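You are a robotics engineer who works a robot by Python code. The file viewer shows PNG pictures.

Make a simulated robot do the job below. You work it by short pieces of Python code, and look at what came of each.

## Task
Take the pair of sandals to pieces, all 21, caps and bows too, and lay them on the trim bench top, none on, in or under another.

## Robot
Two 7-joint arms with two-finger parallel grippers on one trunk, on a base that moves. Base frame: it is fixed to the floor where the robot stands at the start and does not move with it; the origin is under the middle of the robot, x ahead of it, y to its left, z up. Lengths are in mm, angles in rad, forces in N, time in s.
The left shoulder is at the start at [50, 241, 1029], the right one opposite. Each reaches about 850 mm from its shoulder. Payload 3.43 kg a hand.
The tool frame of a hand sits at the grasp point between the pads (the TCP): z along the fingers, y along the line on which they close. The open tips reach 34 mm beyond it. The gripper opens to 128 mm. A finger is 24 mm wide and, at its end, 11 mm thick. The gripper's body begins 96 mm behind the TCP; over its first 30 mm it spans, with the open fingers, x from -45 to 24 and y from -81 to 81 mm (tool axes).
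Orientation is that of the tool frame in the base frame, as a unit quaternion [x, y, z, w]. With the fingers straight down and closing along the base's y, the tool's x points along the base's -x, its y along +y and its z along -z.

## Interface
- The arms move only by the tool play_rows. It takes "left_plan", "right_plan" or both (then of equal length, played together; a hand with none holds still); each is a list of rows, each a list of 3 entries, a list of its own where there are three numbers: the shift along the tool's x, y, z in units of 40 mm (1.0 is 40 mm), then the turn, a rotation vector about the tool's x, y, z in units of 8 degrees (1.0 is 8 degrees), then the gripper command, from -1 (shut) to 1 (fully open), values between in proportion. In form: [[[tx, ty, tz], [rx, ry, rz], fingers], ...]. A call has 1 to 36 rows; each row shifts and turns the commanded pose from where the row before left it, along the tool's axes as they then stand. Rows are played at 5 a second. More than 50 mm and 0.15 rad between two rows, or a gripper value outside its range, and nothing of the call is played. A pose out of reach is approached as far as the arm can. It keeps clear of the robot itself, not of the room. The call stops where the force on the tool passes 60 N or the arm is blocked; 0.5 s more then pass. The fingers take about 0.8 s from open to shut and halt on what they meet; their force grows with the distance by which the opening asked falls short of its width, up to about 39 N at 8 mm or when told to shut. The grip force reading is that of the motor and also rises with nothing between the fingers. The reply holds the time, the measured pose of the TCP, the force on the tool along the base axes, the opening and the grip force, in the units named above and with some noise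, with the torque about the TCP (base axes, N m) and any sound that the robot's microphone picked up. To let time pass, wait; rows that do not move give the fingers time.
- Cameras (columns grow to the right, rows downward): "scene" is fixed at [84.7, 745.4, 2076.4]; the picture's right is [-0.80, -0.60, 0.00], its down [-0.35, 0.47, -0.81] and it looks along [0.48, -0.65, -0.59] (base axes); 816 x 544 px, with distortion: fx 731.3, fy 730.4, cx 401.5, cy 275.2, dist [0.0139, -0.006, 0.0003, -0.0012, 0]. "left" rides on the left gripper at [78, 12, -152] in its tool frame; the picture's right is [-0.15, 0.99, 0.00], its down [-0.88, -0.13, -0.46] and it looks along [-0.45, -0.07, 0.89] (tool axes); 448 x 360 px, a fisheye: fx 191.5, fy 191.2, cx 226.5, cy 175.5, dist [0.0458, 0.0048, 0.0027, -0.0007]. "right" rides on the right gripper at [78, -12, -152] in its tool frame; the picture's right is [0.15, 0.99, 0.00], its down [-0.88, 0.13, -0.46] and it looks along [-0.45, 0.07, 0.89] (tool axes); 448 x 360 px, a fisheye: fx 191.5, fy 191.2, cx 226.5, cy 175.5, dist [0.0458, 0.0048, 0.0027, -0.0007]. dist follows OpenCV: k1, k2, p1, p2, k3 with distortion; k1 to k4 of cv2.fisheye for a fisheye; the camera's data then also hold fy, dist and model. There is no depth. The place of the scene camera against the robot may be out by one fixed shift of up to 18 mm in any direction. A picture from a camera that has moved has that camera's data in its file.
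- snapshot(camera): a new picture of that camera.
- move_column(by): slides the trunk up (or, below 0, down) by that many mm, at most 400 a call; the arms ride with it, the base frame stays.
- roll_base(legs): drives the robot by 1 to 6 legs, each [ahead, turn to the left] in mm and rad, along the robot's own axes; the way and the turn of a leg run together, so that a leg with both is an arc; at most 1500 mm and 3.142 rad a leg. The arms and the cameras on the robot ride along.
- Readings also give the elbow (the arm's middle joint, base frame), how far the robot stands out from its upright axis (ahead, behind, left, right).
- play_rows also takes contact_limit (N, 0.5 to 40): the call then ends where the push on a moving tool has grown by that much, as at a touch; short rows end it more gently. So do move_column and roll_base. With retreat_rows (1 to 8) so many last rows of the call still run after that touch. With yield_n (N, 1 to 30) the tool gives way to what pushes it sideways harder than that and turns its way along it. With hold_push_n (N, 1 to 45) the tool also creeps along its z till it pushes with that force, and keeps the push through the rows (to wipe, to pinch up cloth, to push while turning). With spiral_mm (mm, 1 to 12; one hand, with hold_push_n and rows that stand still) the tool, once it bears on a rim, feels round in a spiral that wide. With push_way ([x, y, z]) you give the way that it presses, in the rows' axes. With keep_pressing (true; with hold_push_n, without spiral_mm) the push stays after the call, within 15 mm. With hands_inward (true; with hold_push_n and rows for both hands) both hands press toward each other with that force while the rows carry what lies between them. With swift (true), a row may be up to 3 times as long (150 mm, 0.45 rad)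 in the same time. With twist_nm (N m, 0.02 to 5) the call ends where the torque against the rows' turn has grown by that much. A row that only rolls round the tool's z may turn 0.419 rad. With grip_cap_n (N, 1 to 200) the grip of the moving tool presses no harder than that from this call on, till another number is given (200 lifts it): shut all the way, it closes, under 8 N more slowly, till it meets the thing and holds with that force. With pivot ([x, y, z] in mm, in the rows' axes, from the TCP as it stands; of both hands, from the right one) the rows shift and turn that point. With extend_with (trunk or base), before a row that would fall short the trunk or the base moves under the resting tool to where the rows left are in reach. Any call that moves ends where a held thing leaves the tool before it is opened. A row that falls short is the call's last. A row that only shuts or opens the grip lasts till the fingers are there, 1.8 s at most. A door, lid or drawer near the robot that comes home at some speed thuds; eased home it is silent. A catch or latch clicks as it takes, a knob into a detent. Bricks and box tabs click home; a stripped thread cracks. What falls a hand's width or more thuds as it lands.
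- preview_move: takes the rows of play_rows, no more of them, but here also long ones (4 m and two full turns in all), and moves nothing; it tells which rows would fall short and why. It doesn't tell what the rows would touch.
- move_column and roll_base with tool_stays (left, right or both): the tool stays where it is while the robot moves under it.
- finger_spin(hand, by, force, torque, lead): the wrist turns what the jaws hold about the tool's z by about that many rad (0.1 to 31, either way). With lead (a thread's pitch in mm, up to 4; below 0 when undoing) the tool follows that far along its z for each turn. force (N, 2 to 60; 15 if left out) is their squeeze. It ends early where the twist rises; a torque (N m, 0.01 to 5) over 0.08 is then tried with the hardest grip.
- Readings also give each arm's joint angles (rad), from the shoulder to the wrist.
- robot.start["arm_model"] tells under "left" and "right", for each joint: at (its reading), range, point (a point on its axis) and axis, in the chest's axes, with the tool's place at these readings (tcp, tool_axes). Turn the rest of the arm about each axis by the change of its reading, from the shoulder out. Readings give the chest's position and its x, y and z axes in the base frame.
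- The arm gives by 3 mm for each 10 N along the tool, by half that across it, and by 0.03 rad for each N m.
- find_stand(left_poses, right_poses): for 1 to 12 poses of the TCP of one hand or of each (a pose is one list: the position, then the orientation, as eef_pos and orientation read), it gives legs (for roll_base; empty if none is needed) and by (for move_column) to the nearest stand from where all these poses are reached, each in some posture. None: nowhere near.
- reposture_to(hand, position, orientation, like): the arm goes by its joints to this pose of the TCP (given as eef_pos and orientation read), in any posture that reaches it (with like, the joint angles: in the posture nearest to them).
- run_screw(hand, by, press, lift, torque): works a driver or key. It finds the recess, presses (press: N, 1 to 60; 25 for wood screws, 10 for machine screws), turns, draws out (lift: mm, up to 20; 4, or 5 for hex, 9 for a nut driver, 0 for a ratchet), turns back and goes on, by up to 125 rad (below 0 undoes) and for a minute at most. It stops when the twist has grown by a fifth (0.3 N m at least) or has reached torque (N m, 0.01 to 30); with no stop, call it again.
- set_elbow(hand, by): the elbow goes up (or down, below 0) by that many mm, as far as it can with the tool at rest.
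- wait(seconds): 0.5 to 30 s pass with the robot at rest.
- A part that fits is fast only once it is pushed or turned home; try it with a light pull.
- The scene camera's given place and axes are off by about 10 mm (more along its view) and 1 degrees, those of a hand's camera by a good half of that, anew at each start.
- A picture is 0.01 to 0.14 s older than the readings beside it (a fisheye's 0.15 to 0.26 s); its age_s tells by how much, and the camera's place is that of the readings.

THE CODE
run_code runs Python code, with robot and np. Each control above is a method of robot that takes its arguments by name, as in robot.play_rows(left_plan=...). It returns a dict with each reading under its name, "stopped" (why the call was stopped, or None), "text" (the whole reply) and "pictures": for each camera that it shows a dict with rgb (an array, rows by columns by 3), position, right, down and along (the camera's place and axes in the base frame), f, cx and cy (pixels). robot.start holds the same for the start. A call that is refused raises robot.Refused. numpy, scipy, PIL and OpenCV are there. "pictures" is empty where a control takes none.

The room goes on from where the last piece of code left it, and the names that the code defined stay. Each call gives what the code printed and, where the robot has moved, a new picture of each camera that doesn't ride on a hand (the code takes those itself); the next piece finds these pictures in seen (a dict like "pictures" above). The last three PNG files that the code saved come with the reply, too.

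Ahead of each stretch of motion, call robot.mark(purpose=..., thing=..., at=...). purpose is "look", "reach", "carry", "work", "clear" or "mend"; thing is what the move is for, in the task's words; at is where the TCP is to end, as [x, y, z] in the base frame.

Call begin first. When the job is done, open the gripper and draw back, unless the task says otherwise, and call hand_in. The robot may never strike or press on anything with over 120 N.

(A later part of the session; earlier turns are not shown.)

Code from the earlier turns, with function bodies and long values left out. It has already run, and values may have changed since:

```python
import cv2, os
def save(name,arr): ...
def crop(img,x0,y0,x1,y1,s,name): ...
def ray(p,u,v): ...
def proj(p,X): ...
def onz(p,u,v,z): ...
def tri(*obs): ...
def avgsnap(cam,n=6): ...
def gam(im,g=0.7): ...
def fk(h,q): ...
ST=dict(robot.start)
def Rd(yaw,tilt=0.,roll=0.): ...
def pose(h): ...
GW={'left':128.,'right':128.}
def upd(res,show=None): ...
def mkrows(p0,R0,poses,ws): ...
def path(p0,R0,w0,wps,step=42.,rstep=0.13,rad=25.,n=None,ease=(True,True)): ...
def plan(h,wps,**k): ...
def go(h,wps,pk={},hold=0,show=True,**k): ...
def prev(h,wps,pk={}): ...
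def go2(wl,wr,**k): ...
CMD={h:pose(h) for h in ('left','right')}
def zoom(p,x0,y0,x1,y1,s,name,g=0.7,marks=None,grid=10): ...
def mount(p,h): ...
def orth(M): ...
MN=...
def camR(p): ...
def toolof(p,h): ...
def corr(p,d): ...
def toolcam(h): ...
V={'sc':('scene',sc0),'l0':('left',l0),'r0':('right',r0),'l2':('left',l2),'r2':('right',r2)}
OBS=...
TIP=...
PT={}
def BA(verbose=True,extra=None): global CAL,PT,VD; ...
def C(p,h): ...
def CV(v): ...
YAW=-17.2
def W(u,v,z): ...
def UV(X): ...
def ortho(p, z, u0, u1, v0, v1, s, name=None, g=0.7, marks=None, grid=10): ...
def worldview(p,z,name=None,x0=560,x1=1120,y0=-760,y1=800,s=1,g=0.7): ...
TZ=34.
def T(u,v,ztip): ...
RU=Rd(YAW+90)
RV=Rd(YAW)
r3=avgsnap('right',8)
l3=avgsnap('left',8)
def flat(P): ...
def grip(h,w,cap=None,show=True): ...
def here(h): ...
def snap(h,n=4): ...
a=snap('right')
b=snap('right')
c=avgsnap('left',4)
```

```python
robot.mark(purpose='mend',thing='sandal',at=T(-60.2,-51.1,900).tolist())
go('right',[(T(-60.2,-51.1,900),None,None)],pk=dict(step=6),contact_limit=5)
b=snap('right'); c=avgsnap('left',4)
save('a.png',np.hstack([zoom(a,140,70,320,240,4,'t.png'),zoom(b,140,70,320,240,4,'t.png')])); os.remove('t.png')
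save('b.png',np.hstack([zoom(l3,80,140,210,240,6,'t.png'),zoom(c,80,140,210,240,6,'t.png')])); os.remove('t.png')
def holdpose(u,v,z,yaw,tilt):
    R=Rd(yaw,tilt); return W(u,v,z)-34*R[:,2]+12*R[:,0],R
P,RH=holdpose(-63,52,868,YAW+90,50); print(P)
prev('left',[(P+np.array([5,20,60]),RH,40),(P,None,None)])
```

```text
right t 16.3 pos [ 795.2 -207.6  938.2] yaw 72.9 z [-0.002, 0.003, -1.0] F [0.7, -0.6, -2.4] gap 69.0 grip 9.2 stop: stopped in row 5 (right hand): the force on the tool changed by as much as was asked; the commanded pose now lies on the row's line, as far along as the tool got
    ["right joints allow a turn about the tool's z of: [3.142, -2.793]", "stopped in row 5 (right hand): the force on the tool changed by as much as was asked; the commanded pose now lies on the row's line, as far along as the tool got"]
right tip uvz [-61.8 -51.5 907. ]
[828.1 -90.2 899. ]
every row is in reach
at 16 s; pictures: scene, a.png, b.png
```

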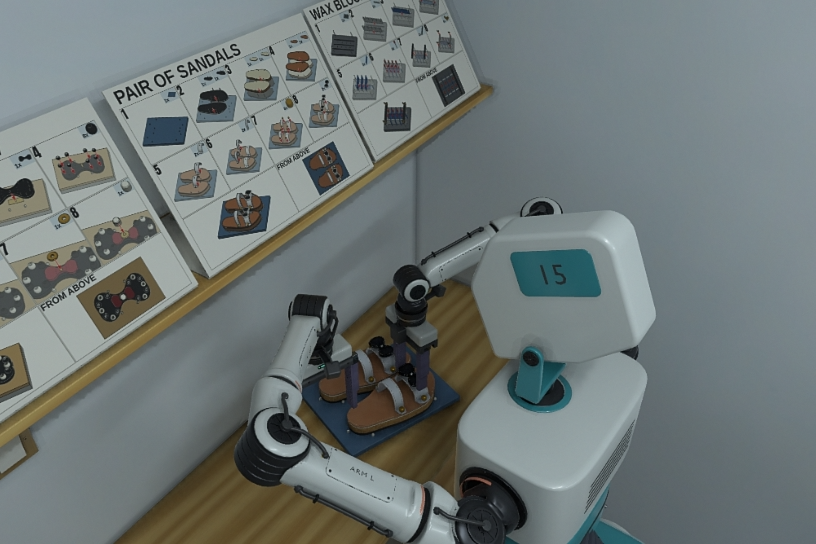

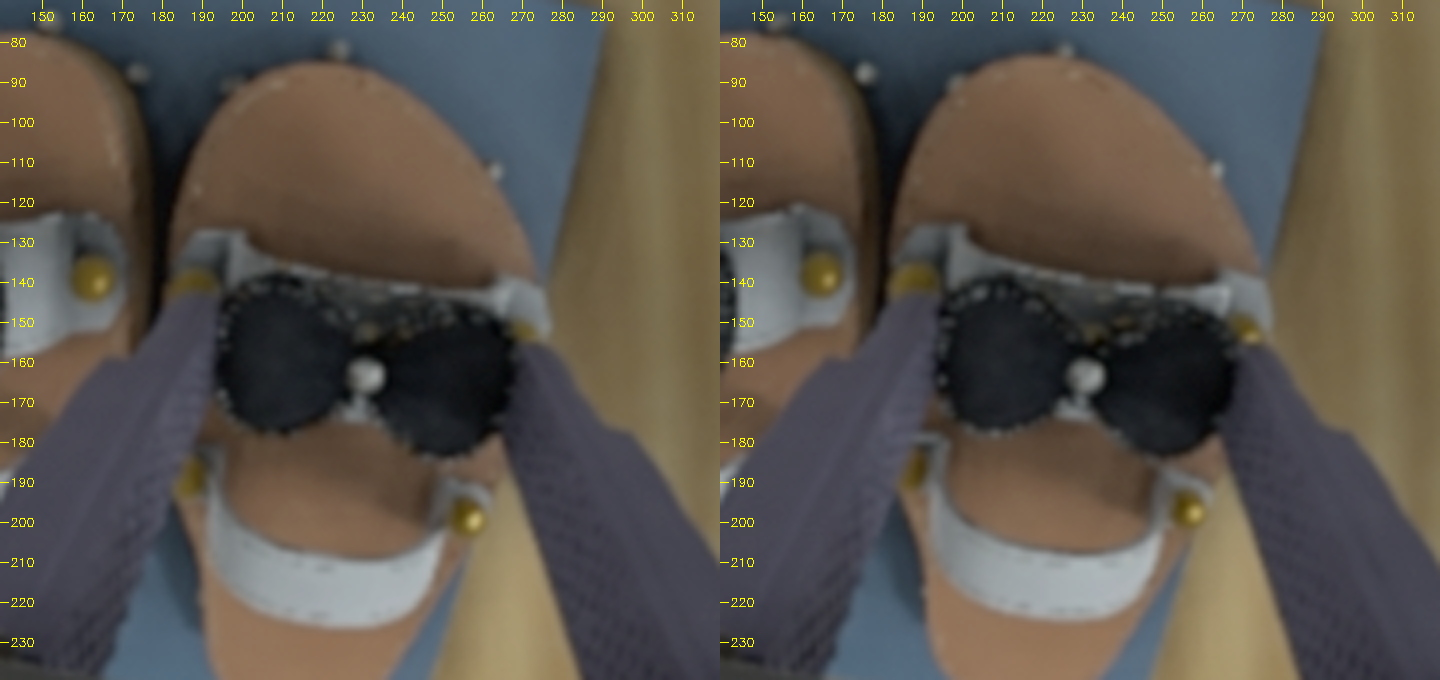

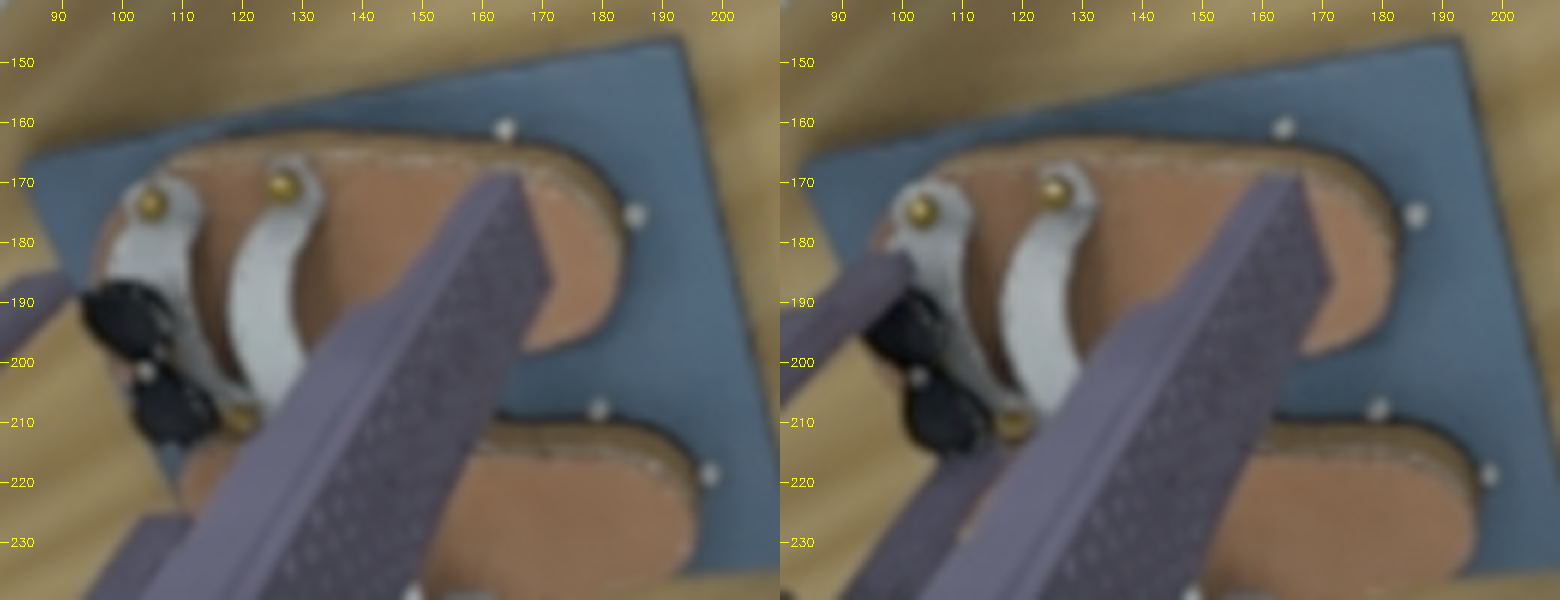

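```python
print(UV(CMD['right'][0]))
go('right',[(T(-60.6,-49.2,905.5),RU,None),(T(-60.4,-50.2,900),None,None)],pk=dict(step=3,rad=1),contact_limit=5,hold=2)
b=snap('right'); c=avgsnap('left',4)
save('a.png',np.hstack([zoom(a,140,70,320,240,4,'t.png'),zoom(b,140,70,320,240,4,'t.png')])); os.remove('t.png')
save('b.png',np.hstack([zoom(l3,80,140,210,240,6,'t.png'),zoom(c,80,140,210,240,6,'t.png')])); os.remove('t.png')
```

```text
[-59.7 -51.6 938.2]
right t 17.9 pos [ 793.7 -206.4  933.8] yaw 72.8 z [-0.005, 0.004, -1.0] F [0.7, -1.2, -0.7] gap 69.0 grip 9.8 stop: None
    ["right joints allow a turn about the tool's z of: [3.142, -2.793]"]
right tip uvz [-64.5 -50.2 900.5]
at 18 s; pictures: scene, a.png, b.png
```

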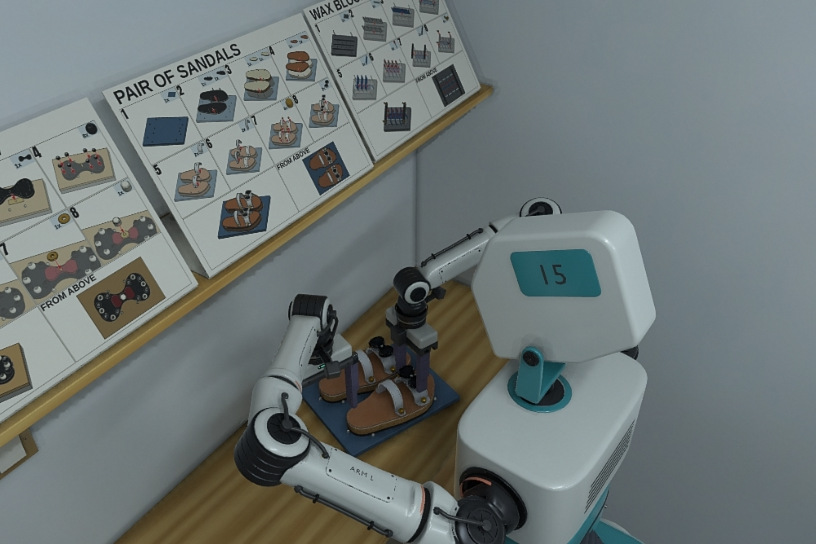

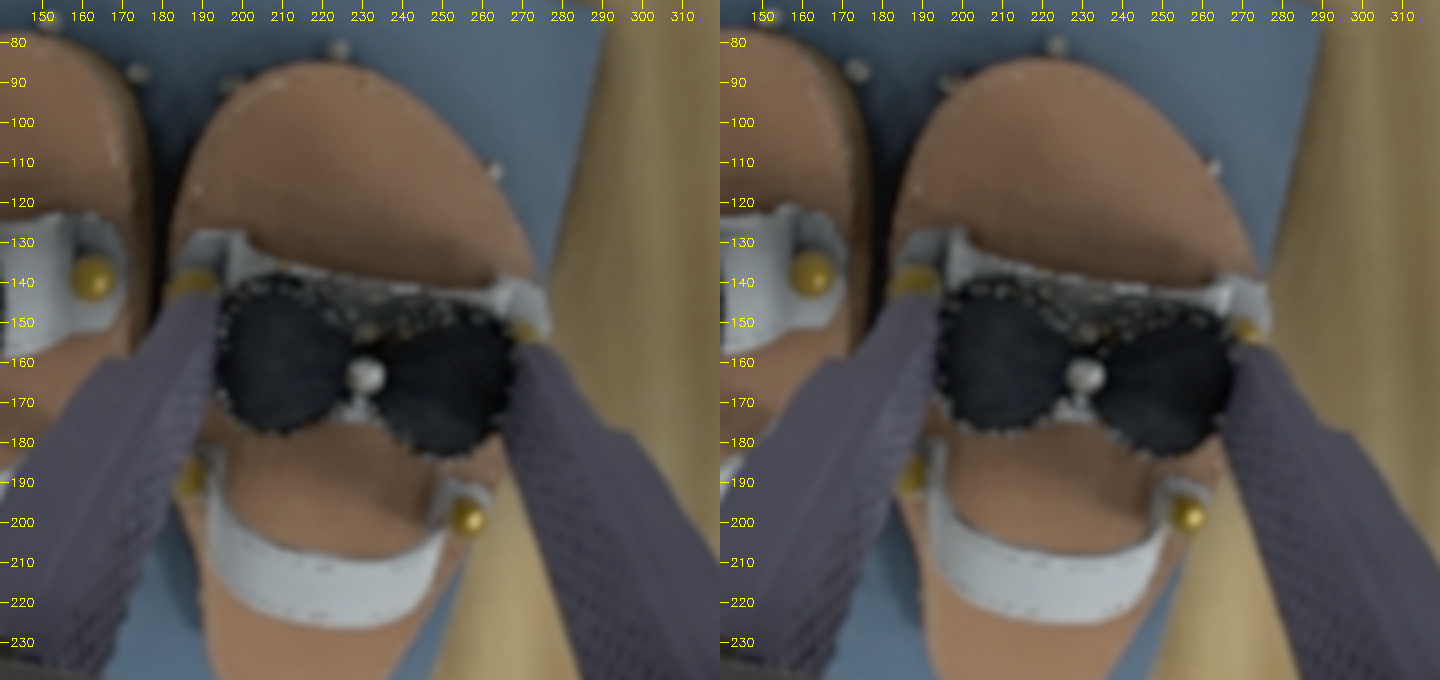

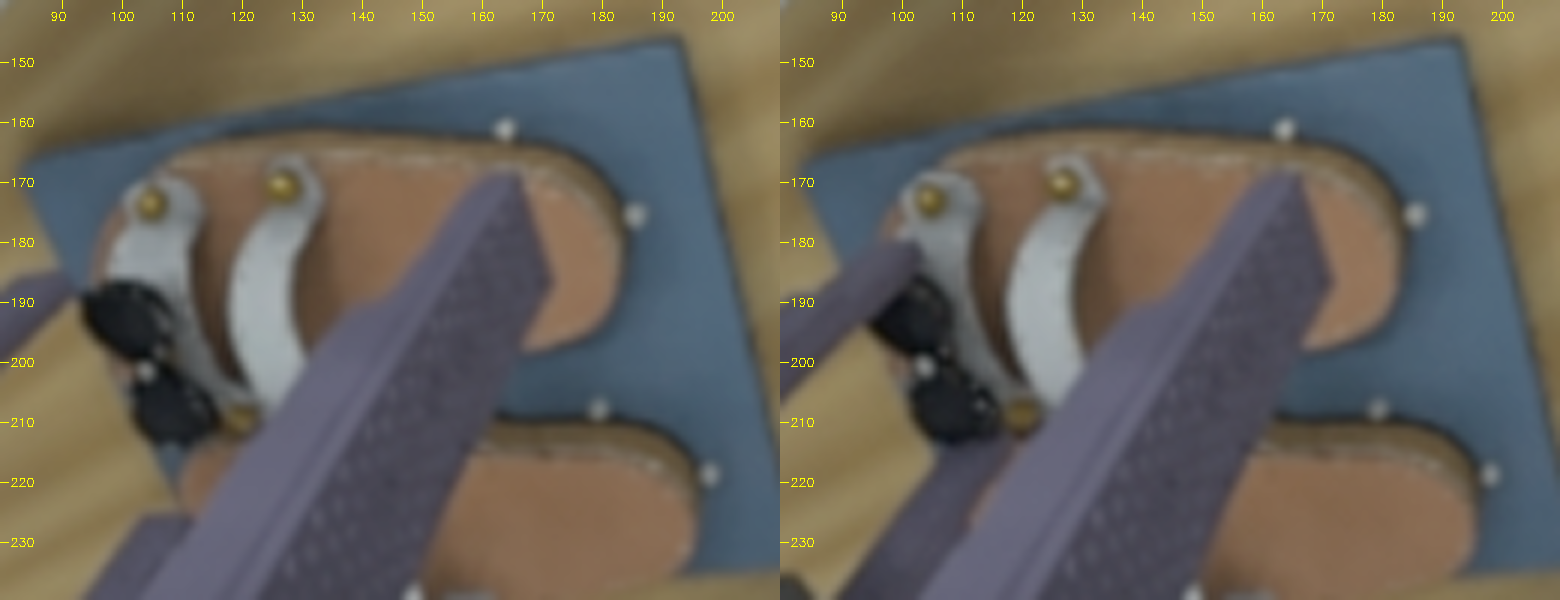

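```python
robot.mark(purpose='reach',thing='sandal (hold it down)',at=(P-np.array([0,0,7])).tolist())
go('left',[(P+np.array([5,20,60]),RH,40),(P,None,None)])
print(ST['left_joint angles'],ST['left_elbow'])
l4=snap('left',6)
zoom(l4,130,60,330,250,6,'a.png',marks=proj(C(l4,'left'),list(PT.values())))
zoom(b,120,60,330,240,6,'b.png',marks=proj(C(b,'right'),list(PT.values())))
```

```text
left t 21.9 pos [827.9 -89.2 898.1] yaw 72.5 z [-0.232, -0.734, -0.639] F [0.1, 0.3, 0.1] gap 40.0 grip 0.2 stop: None
    ["left joints allow a turn about the tool's z of: [1.745, -4.887]"]
[1.578, 0.367, -1.939, 1.293, -0.506, 0.894, -1.475] [691.5, 292.9, 1151.0]
left tip uvz [-63.5  44.1 876. ]
at 22 s; pictures: scene, a.png, b.png
```

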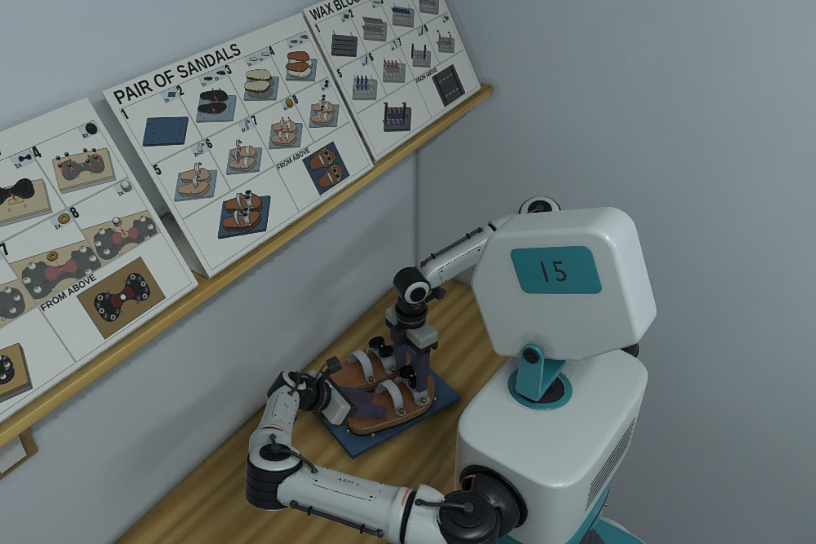

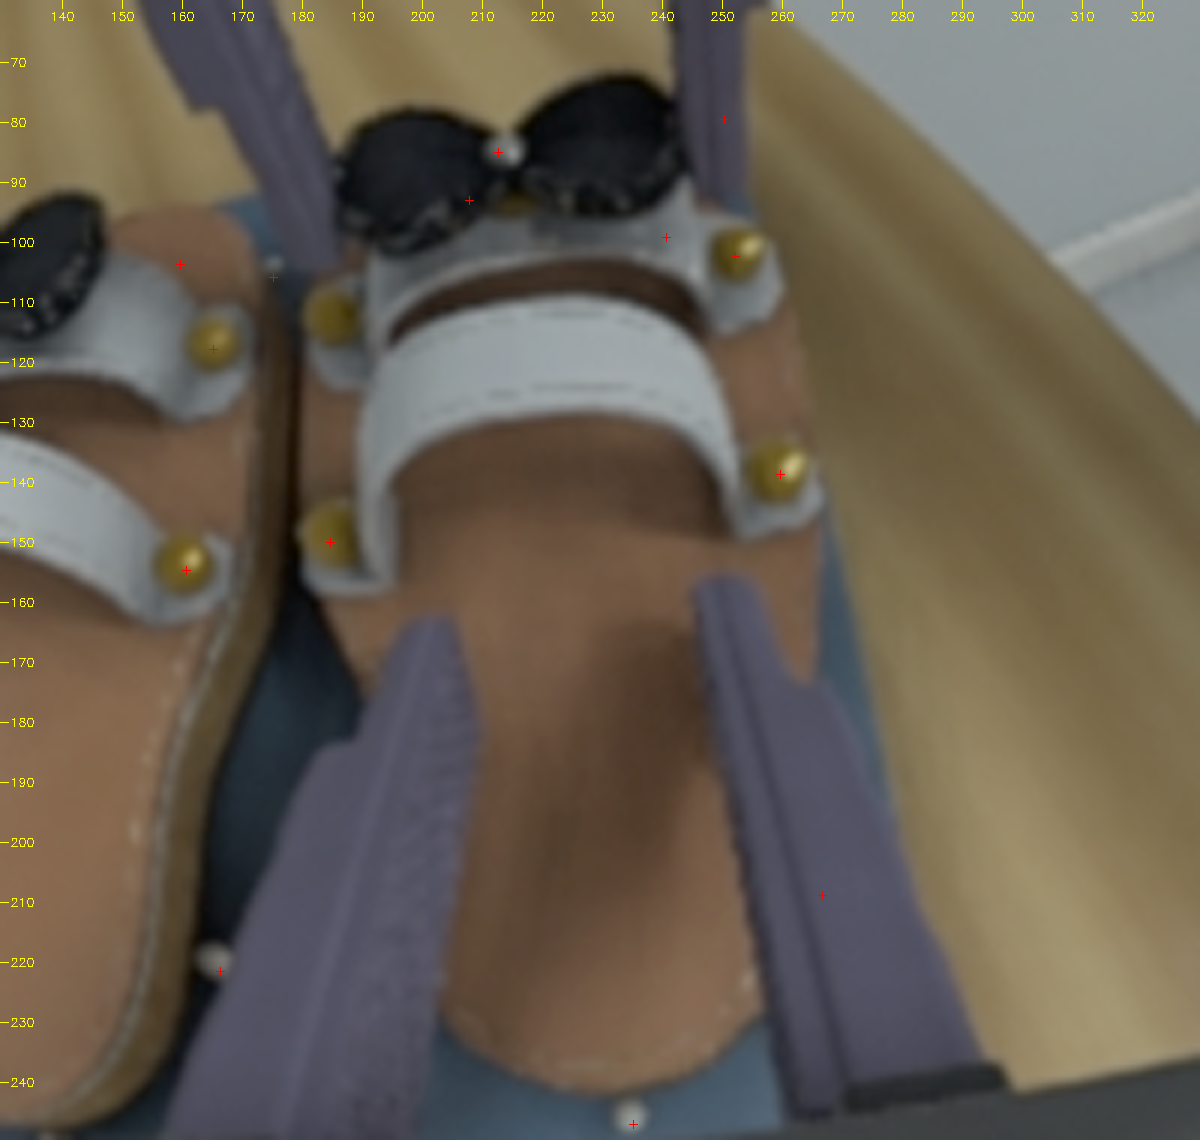

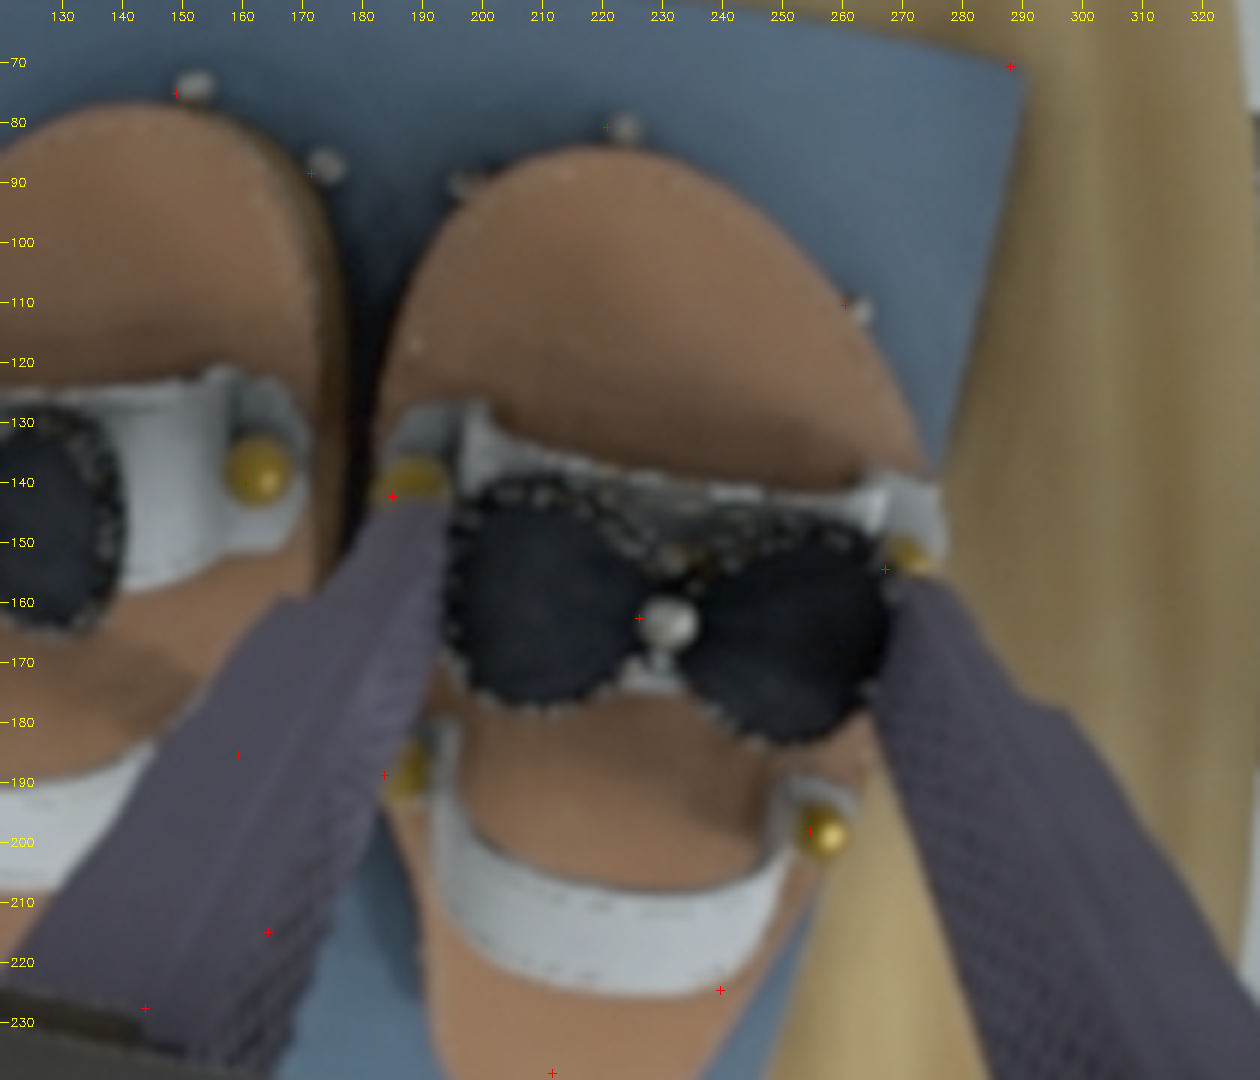

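```python
def press(h,N,n=7):
    R=CMD[h][1]; way=R.T@np.array([0,0,-1.])
    res=upd(robot.play_rows(**{h+'_plan':[[[0,0,0],[0,0,0],float(GW[h]/64-1)]]*n},hold_push_n=N,push_way=[float(x) for x in way],keep_pressing=True),h)
    CMD[h]=(pose(h)[0],R); P_,R_=pose(h); print('contact corner',UV(P_+34*R_[:,2]-12*R_[:,0])); return res
robot.mark(purpose='work',thing='sandal (hold it down)',at=(P-np.array([0,0,7])).tolist())
press('left',25)
robot.mark(purpose='work',thing='bow',at=T(-60.2,-51,918).tolist())
go('right',[(T(-60.2,-51,918),None,0)],pk=dict(step=4),contact_limit=14,grip_cap_n=25)
print(ST['left_contact_force'],ST['left_eef_pos'])
b=snap('right'); c=avgsnap('left',4)
zoom(b,140,70,320,240,5,'a.png'); zoom(c,130,40,330,200,6,'b.png')
```

```text
left t 23.4 pos [828.8 -92.6 894.1] yaw 72.9 z [-0.228, -0.75, -0.621] F [-0.3, -0.2, 23.8] gap 40.0 grip 0.5 stop: None
    ["left joints allow a turn about the tool's z of: [1.745, -4.887]"]
contact corner [-61.5  49.  863.6]
right t 25.9 pos [ 794.2 -205.2  952.1] yaw 72.9 z [0.004, -0.002, -1.0] F [-0.4, -1.3, -0.2] gap 68.3 grip 20.8 stop: None
    ["right joints allow a turn about the tool's z of: [3.142, -2.793]", 'heard: pop']
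[-0.3, 0.8, 24.7] [828.7, -92.6, 894.1]
right tip uvz [-62.2 -50.6 918.6]
at 26 s; pictures: scene, a.png, b.png
```

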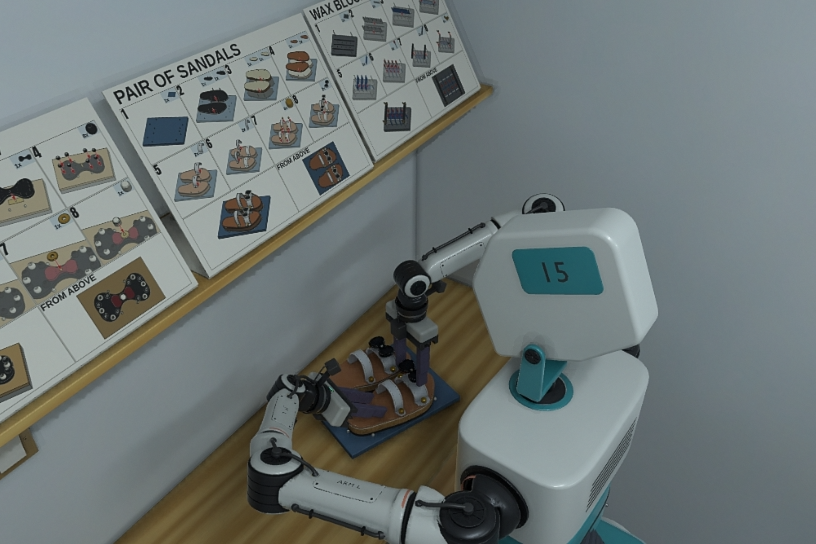

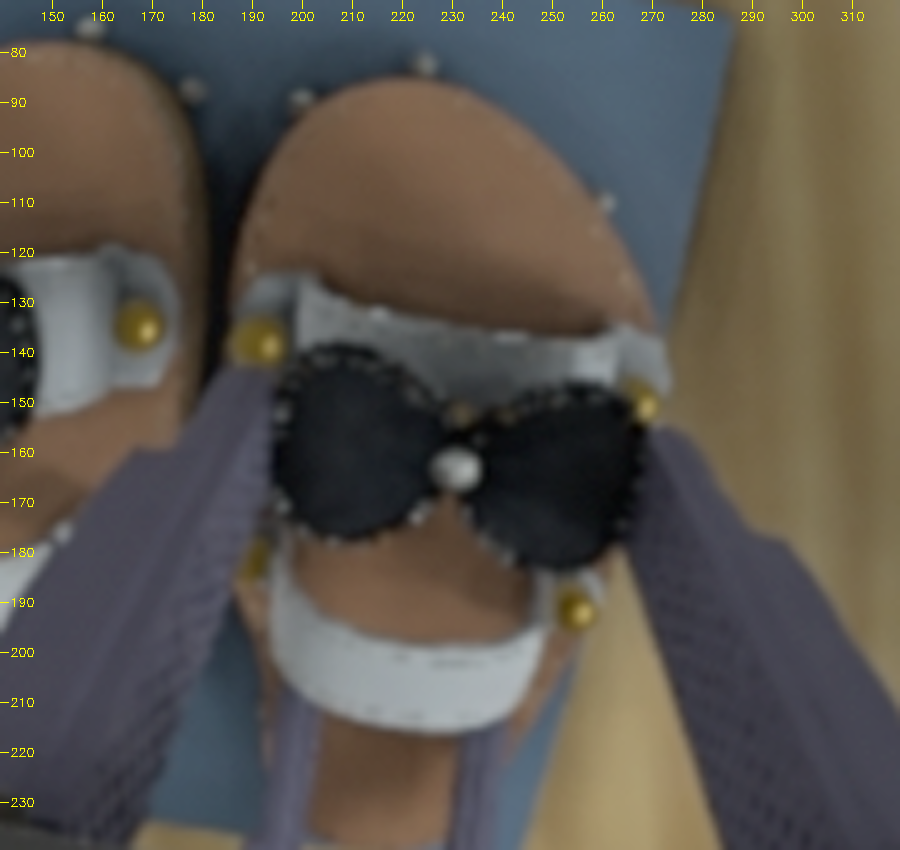

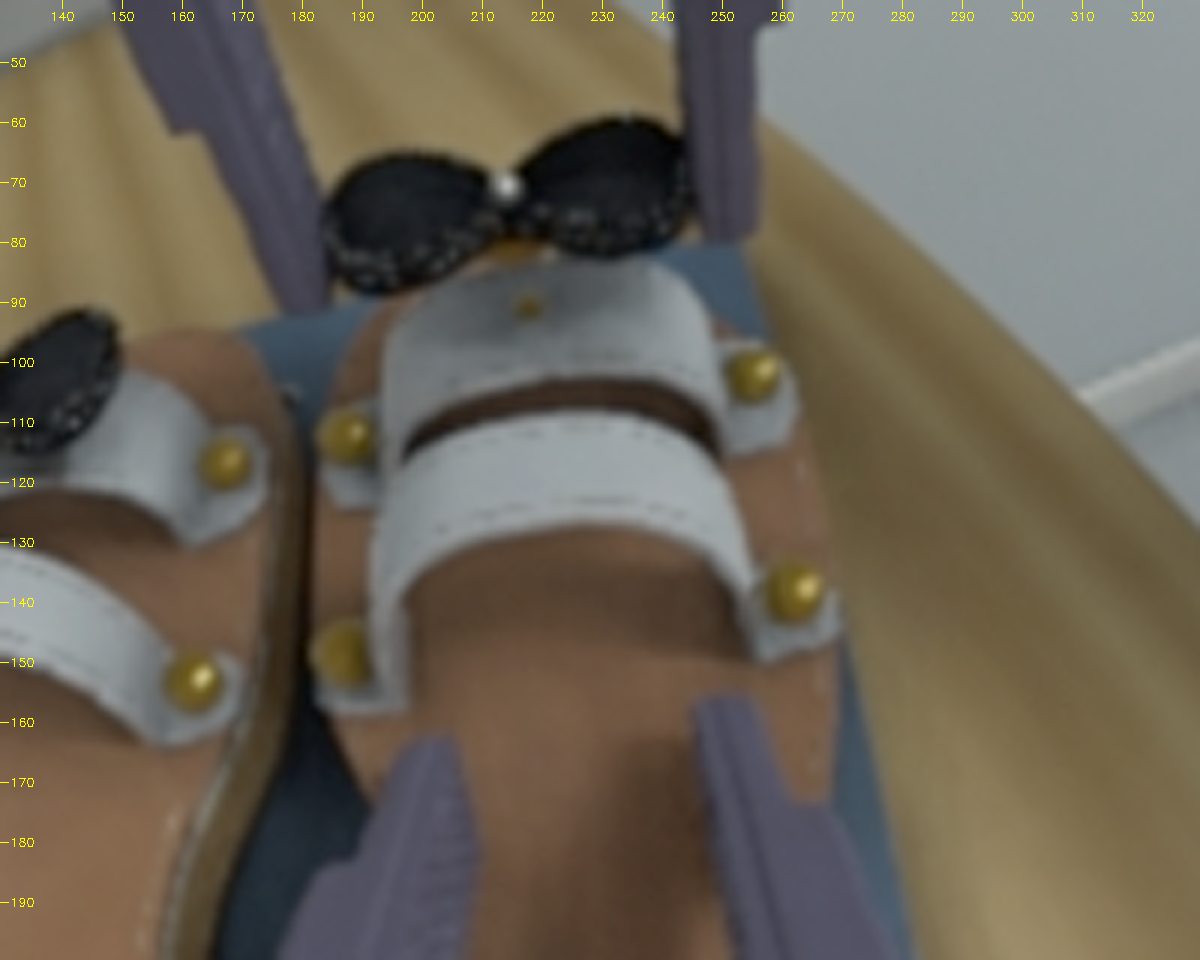

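```python
robot.mark(purpose='carry',thing='bow',at=T(75,-245,824).tolist())
go('right',[(T(-58,-60,935),None,None),(T(0,-140,925),None,None),(T(75,-245,870),None,None),(T(75,-245,833),None,None)])
go('right',[(T(75,-245,815),None,None)],pk=dict(step=3,ease=(False,False)),contact_limit=2.5)
print(UV(CMD['right'][0])-[0,0,34],ST['left_contact_force'])
b=snap('right'); zoom(b,140,90,320,240,5,'a.png')
```

```text
right t 28.1 pos [ 866.9 -433.   868. ] yaw 72.9 z [0.004, -0.002, -1.0] F [0.1, 0.3, 0.3] gap 68.3 grip 21.8 stop: None
    ["right joints allow a turn about the tool's z of: [4.014, -1.92]"]
right t 29.8 pos [ 866.7 -432.5  855.9] yaw 72.9 z [0.006, -0.001, -1.0] F [0.5, -0.6, 0.0] gap 68.3 grip 21.2 stop: stopped in row 6 (right hand): the force on the tool changed by as much as was asked; the commanded pose now lies on the row's line, as far along as the tool got
    ["right joints allow a turn about the tool's z of: [4.014, -1.92]", "stopped in row 6 (right hand): the force on the tool changed by as much as was asked; the commanded pose now lies on the row's line, as far along as the tool got"]
[  75.1 -245.3  821.9] [0.7, 0.7, 24.6]
right tip uvz [  71.9 -244.1  821.5]
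at 30 s; pictures: scene, a.png
```

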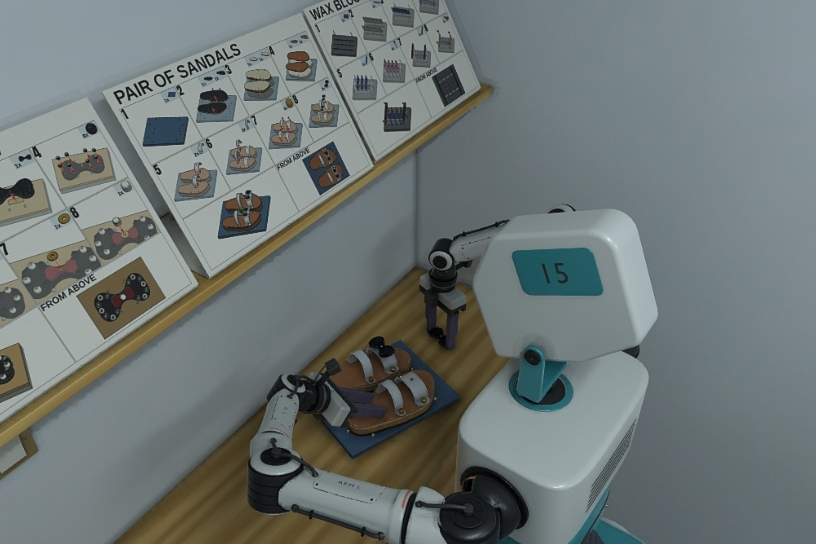

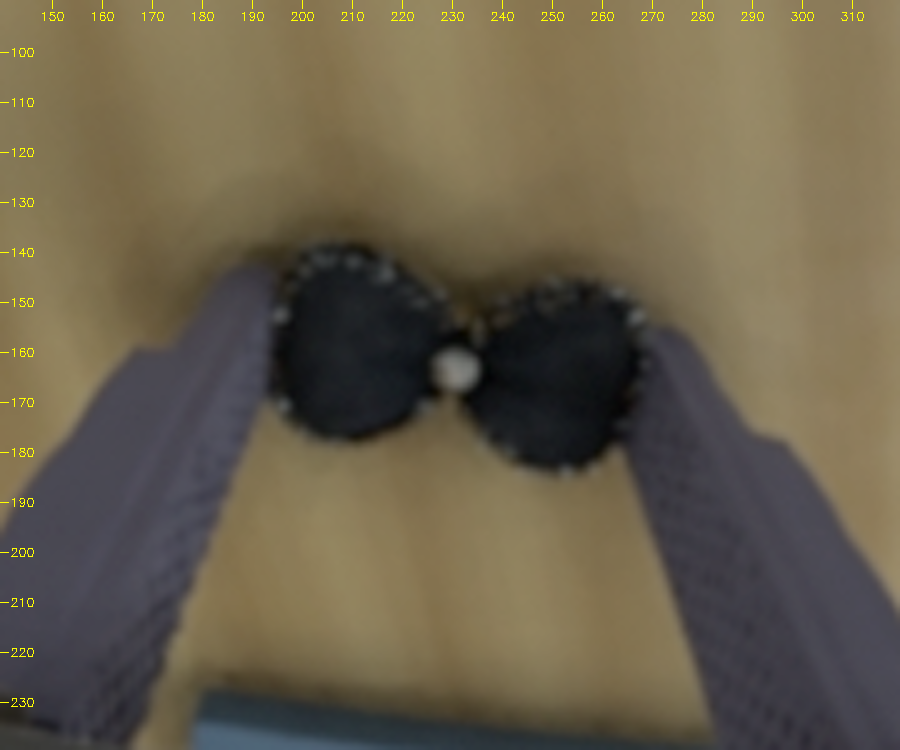

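```python
robot.mark(purpose='clear',thing='bow',at=T(75,-245,860).tolist())
grip('right',82,show=False)
CAP={'NTo':(-106,-51.3),'NIo':(-104.7,8.1),'NTi':(-14.2,-51.3),'NIi':(-15.7,8.1),'FTi':(13.9,-50.7),'FIi':(15.5,8.7),'FTo':(105.7,-50.2),'FIo':(104.3,9.2)}
OFF={'NTo':-7,'NIo':-7,'NTi':7,'NIi':7,'FTi':-7,'FIi':-7,'FTo':7,'FIo':7}
u,v=CAP['NTo']; u+=OFF['NTo']
robot.mark(purpose='reach',thing='cap',at=T(u,v,867).tolist())
go('right',[(T(75,-245,870),None,82),(T(-40,-170,910),Rd(YAW+30),40),(T(u,v-15,905),RV,26),(T(u,v,886),None,None)])
def camcmd(p,h):
    P,R=CMD[h]; q=dict(p); t,M=MN[h]; q['position']=P+R@t; q['right'],q['down'],q['along']=(R@M).T; return corr(q,CAL[h])
r5=snap('right',6); l5=avgsnap('left',6)
zoom(r5,160,90,320,230,8,'a.png',marks=proj(camcmd(r5,'right'),list(PT.values())))
zoom(l5,170,50,300,170,9,'b.png'); print(ST['left_contact_force'])
```

```text
right t 34.4 pos [ 745.6 -190.9  918.3] yaw -17.2 z [-0.004, 0.003, -1.0] F [0.3, 0.0, -0.1] gap 26.4 grip 0.0 stop: None
    ["right joints allow a turn about the tool's z of: [1.396, -4.538]"]
right tip uvz [-114.1  -51.1  885.8]
[-0.2, 0.1, 25.3]
at 34 s; pictures: scene, a.png, b.png
```

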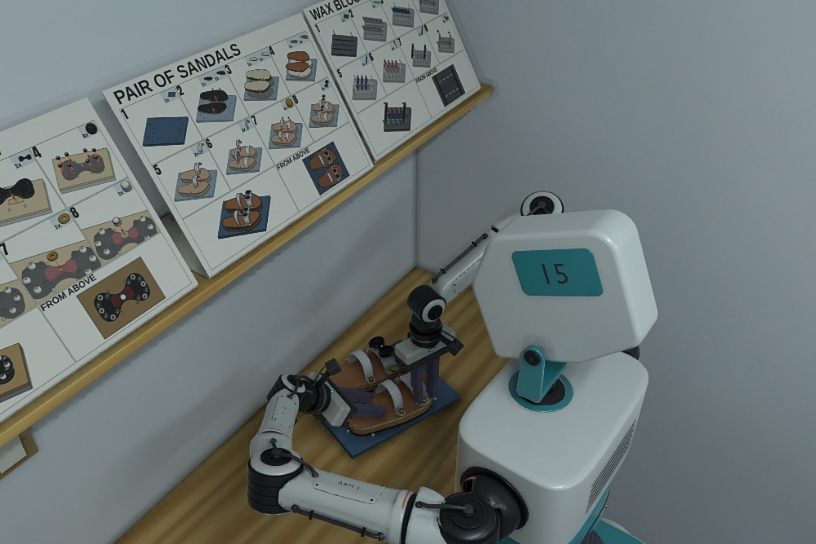

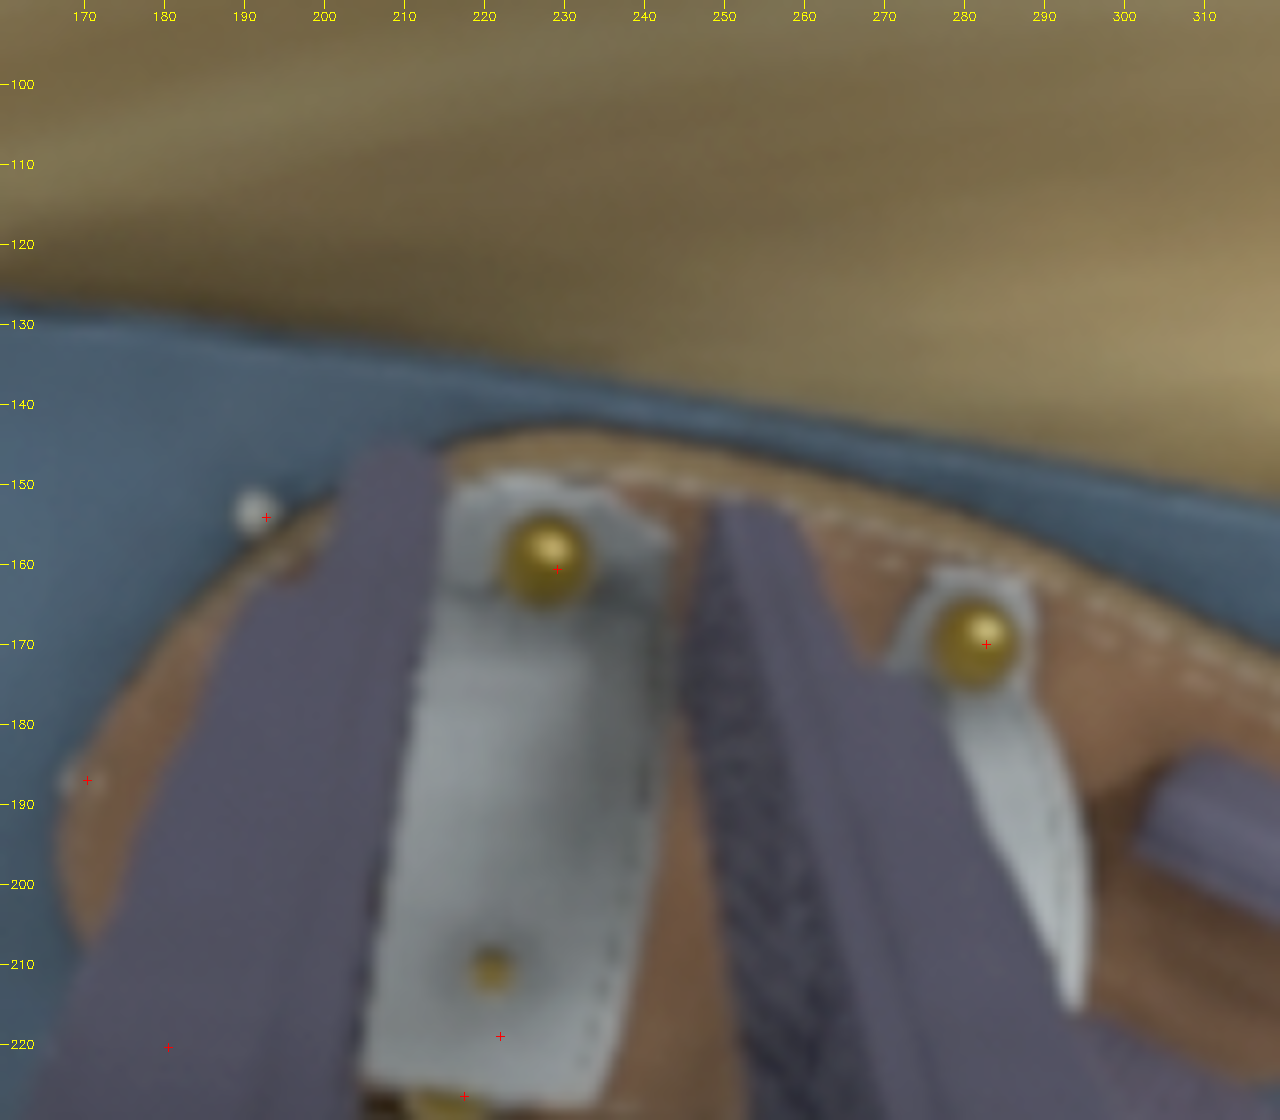

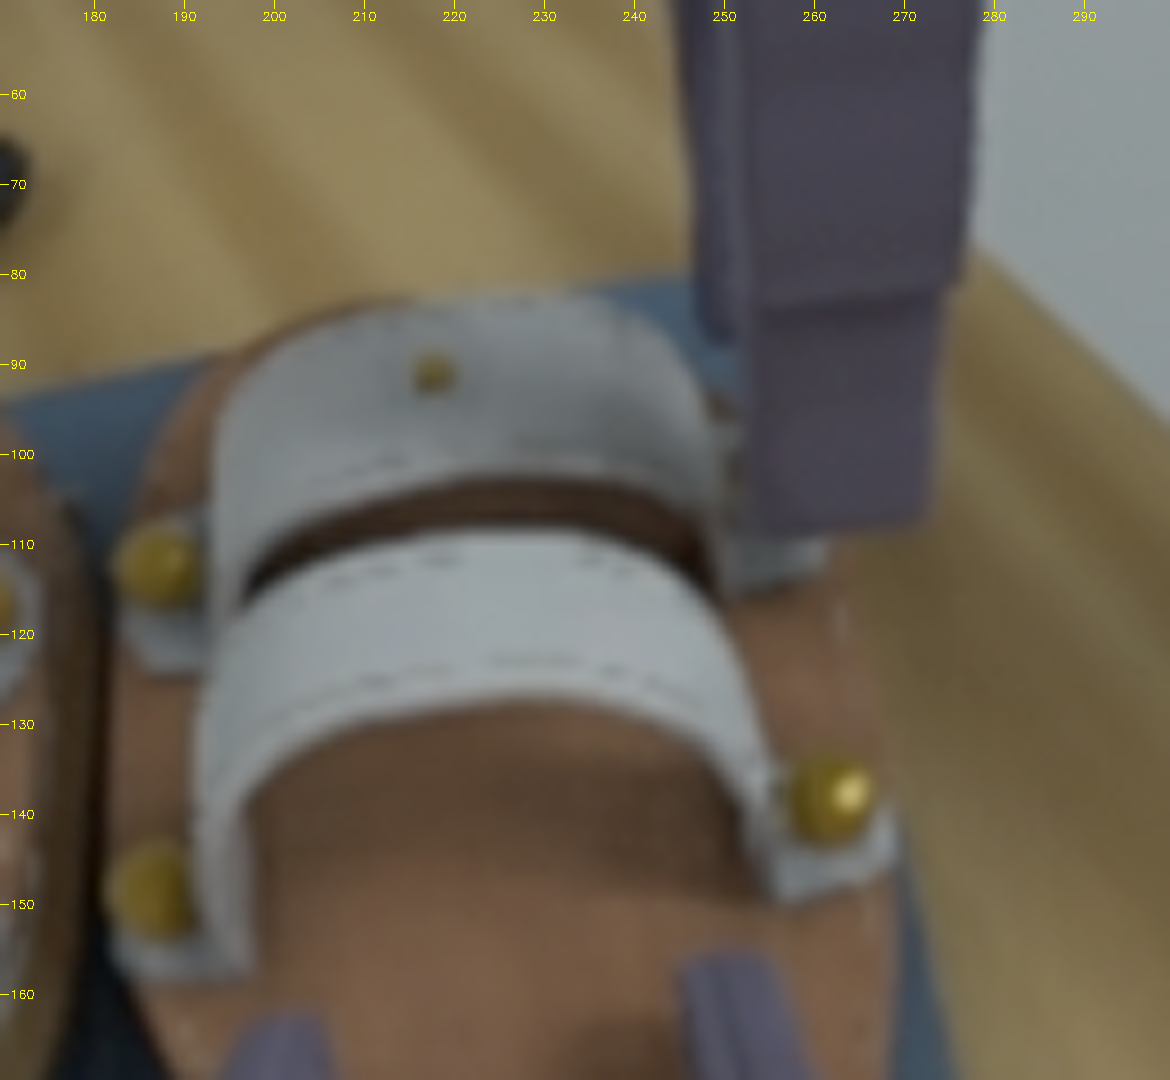

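```python
tc=corr(toolcam('right'),CAL['right'])
print(proj(tc,[(a_,b_,34) for b_ in(-13.2,13.2) for a_ in (12,-12)]))
q=camcmd(r5,'right')
for n,uv in dict(NTo=(227.8,159.5),NIo=(281.2,169.8)).items(): print(n,UV(onz(q,*uv,870.5)),UV(PT[n]))
print(UV(onz(q,191.5,153.4,838)),UV(PT['pNt']))
print('stud',UV(tri((q,221,210.7),(C(l5,'left'),217.6,91.2))[0]))
zoom(r5,190,135,275,200,14,'a.png',g=0.5,marks=proj(tc,[(a_,b_,z_) for b_ in(-13.2,13.2,24.2,-24.2) for a_ in (12,-12) for z_ in (34,24)]),grid=5)
```

```text
[[218.5 146.5]
 [215.2 169.7]
 [246.6 150.8]
 [241.8 173.5]]
NTo [-107.2  -53.1  870.5] [-106.   -51.5  870.3]
NIo [-104.8    5.9  870.5] [-104.7    7.9  870.3]
[-95.2 -96.1 838. ] [-94.4 -94.5 837.7]
stud [-61.  -52.8 897.4]
at 34 s; pictures: a.png
```

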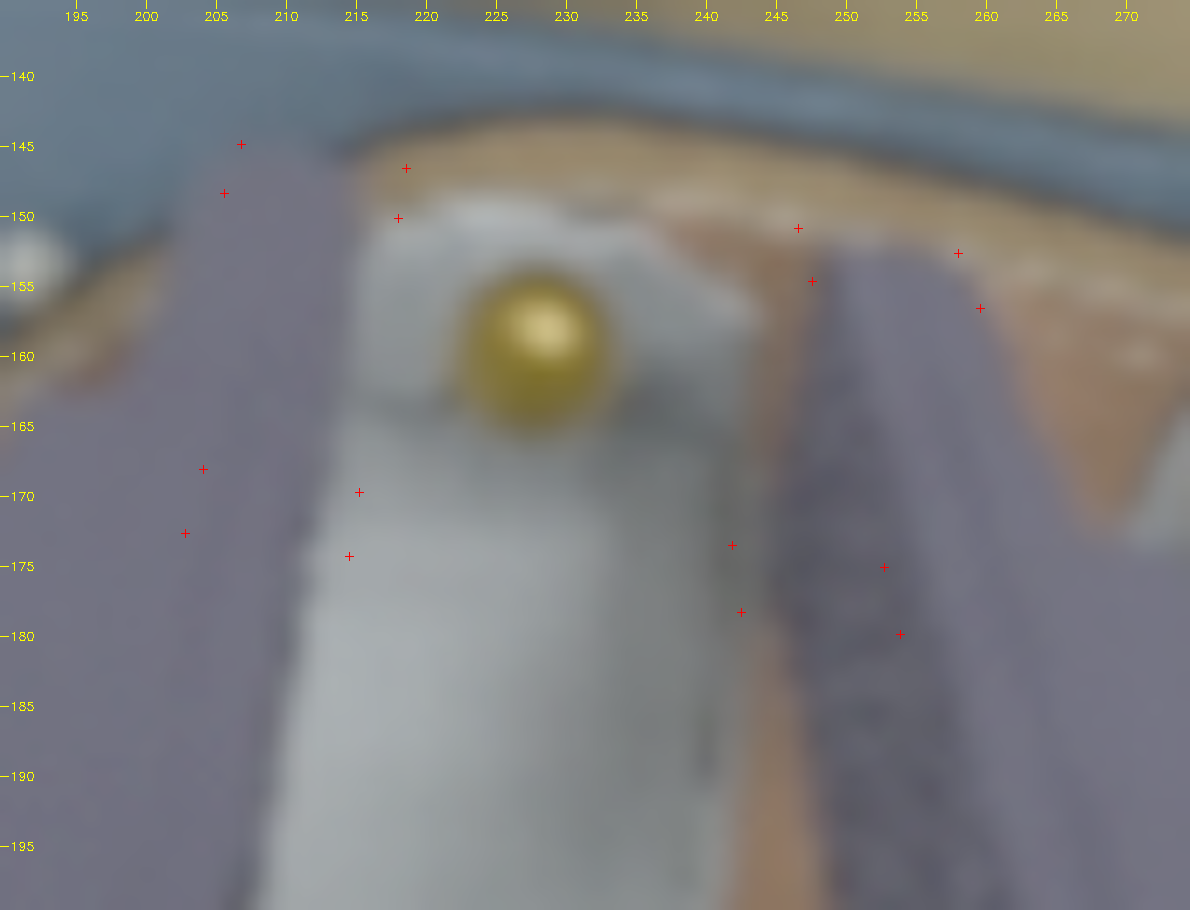

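```python
print(robot.snapshot(camera='right')['text'])
r5=snap('right',6); q=camcmd(r5,'right')
zoom(r5,190,135,295,200,12,'a.png',g=0.5,marks=list(proj(tc,[(a_,b_,z_) for b_ in(-13.2,13.2,24.2,-24.2) for a_ in (12,-12) for z_ in (34,)]))+list(proj(q,[PT['NTo'],PT['NIo'],PT['pNt']])),grid=5)
```

```text
taken
right tip uvz [-114.1  -51.1  885.8]
at 34 s; pictures: a.png
```

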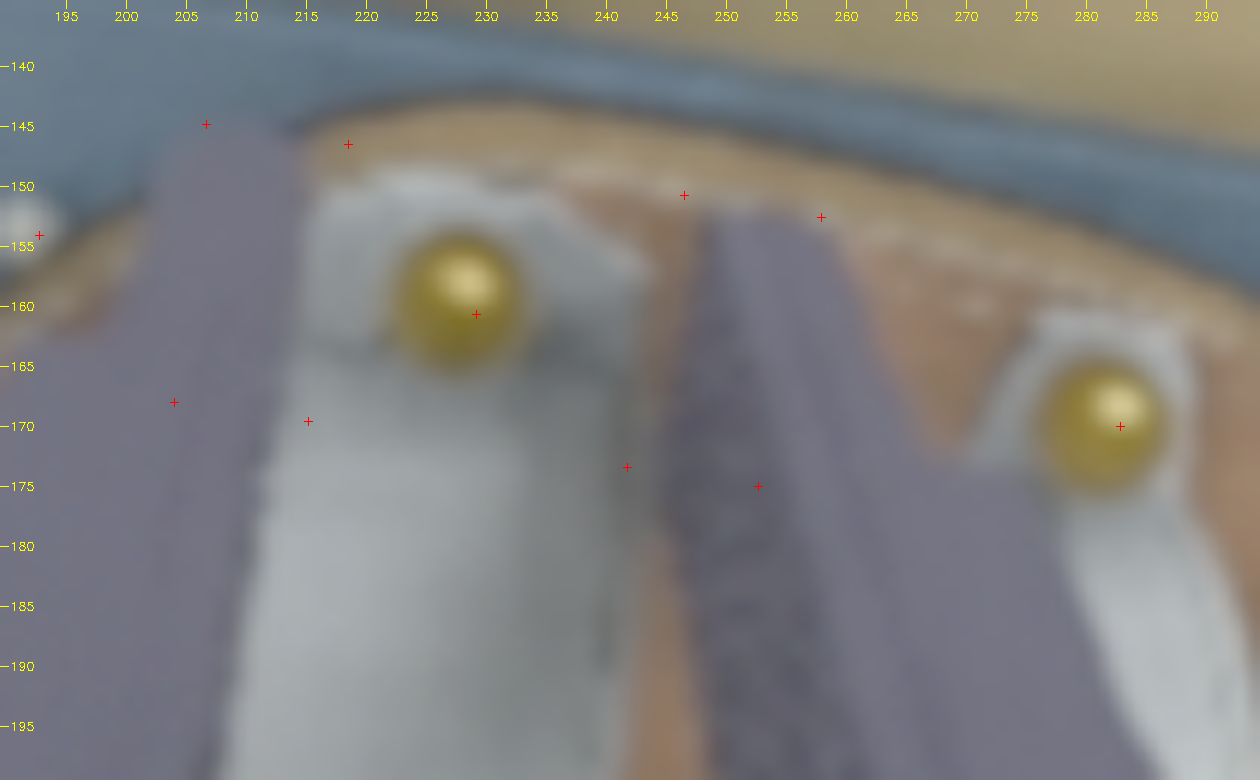

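```python
_path=path
def path(p0,R0,w0,wps,**k):
    ps,ws=_path(p0,R0,0.,[(q,S,float(i+1)) for i,(q,S,w) in enumerate(wps)],**k)
    Ws=[];w=w0
    for _,_,x in wps:
        w=w if x is None else x; Ws.append(w)
    return ps,[Ws[min(len(Ws)-1,max(0,int(np.ceil(x-1e-6))-1))] for x in ws]
go('right',[(T(-113.6,-52.5,875),None,None),(T(-113.6,-52.5,862),None,None)],pk=dict(step=3.5,ease=(False,False)),contact_limit=2.5)
print(UV(CMD['right'][0])-[0,0,34],ST['left_contact_force'])
r6=snap('right',6); q=camcmd(r6,'right')
zoom(r6,190,135,295,200,12,'a.png',g=0.5,marks=list(proj(tc,[(a_,b_,z_) for b_ in(-13.2,13.2,24.2,-24.2) for a_ in (12,-12) for z_ in (34,)]))+list(proj(q,[PT['NTo'],PT['NIo'],PT['pNt']])),grid=5)
l6=avgsnap('left',6); zoom(l6,220,70,300,160,9,'b.png')
```

```text
right t 36.4 pos [ 744.  -192.3  901.2] yaw -17.2 z [-0.002, 0.002, -1.0] F [0.0, 0.5, 0.0] gap 26.4 grip 0.0 stop: stopped in row 7 (right hand): the force on the tool changed by as much as was asked; the commanded pose now lies on the row's line, as far along as the tool got
    ["right joints allow a turn about the tool's z of: [1.396, -4.538]", "stopped in row 7 (right hand): the force on the tool changed by as much as was asked; the commanded pose now lies on the row's line, as far along as the tool got"]
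[-113.2  -52.1  867.2] [-1.2, -0.3, 24.4]
right tip uvz [-114.7  -52.7  867.4]
at 36 s; pictures: scene, a.png, b.png
```

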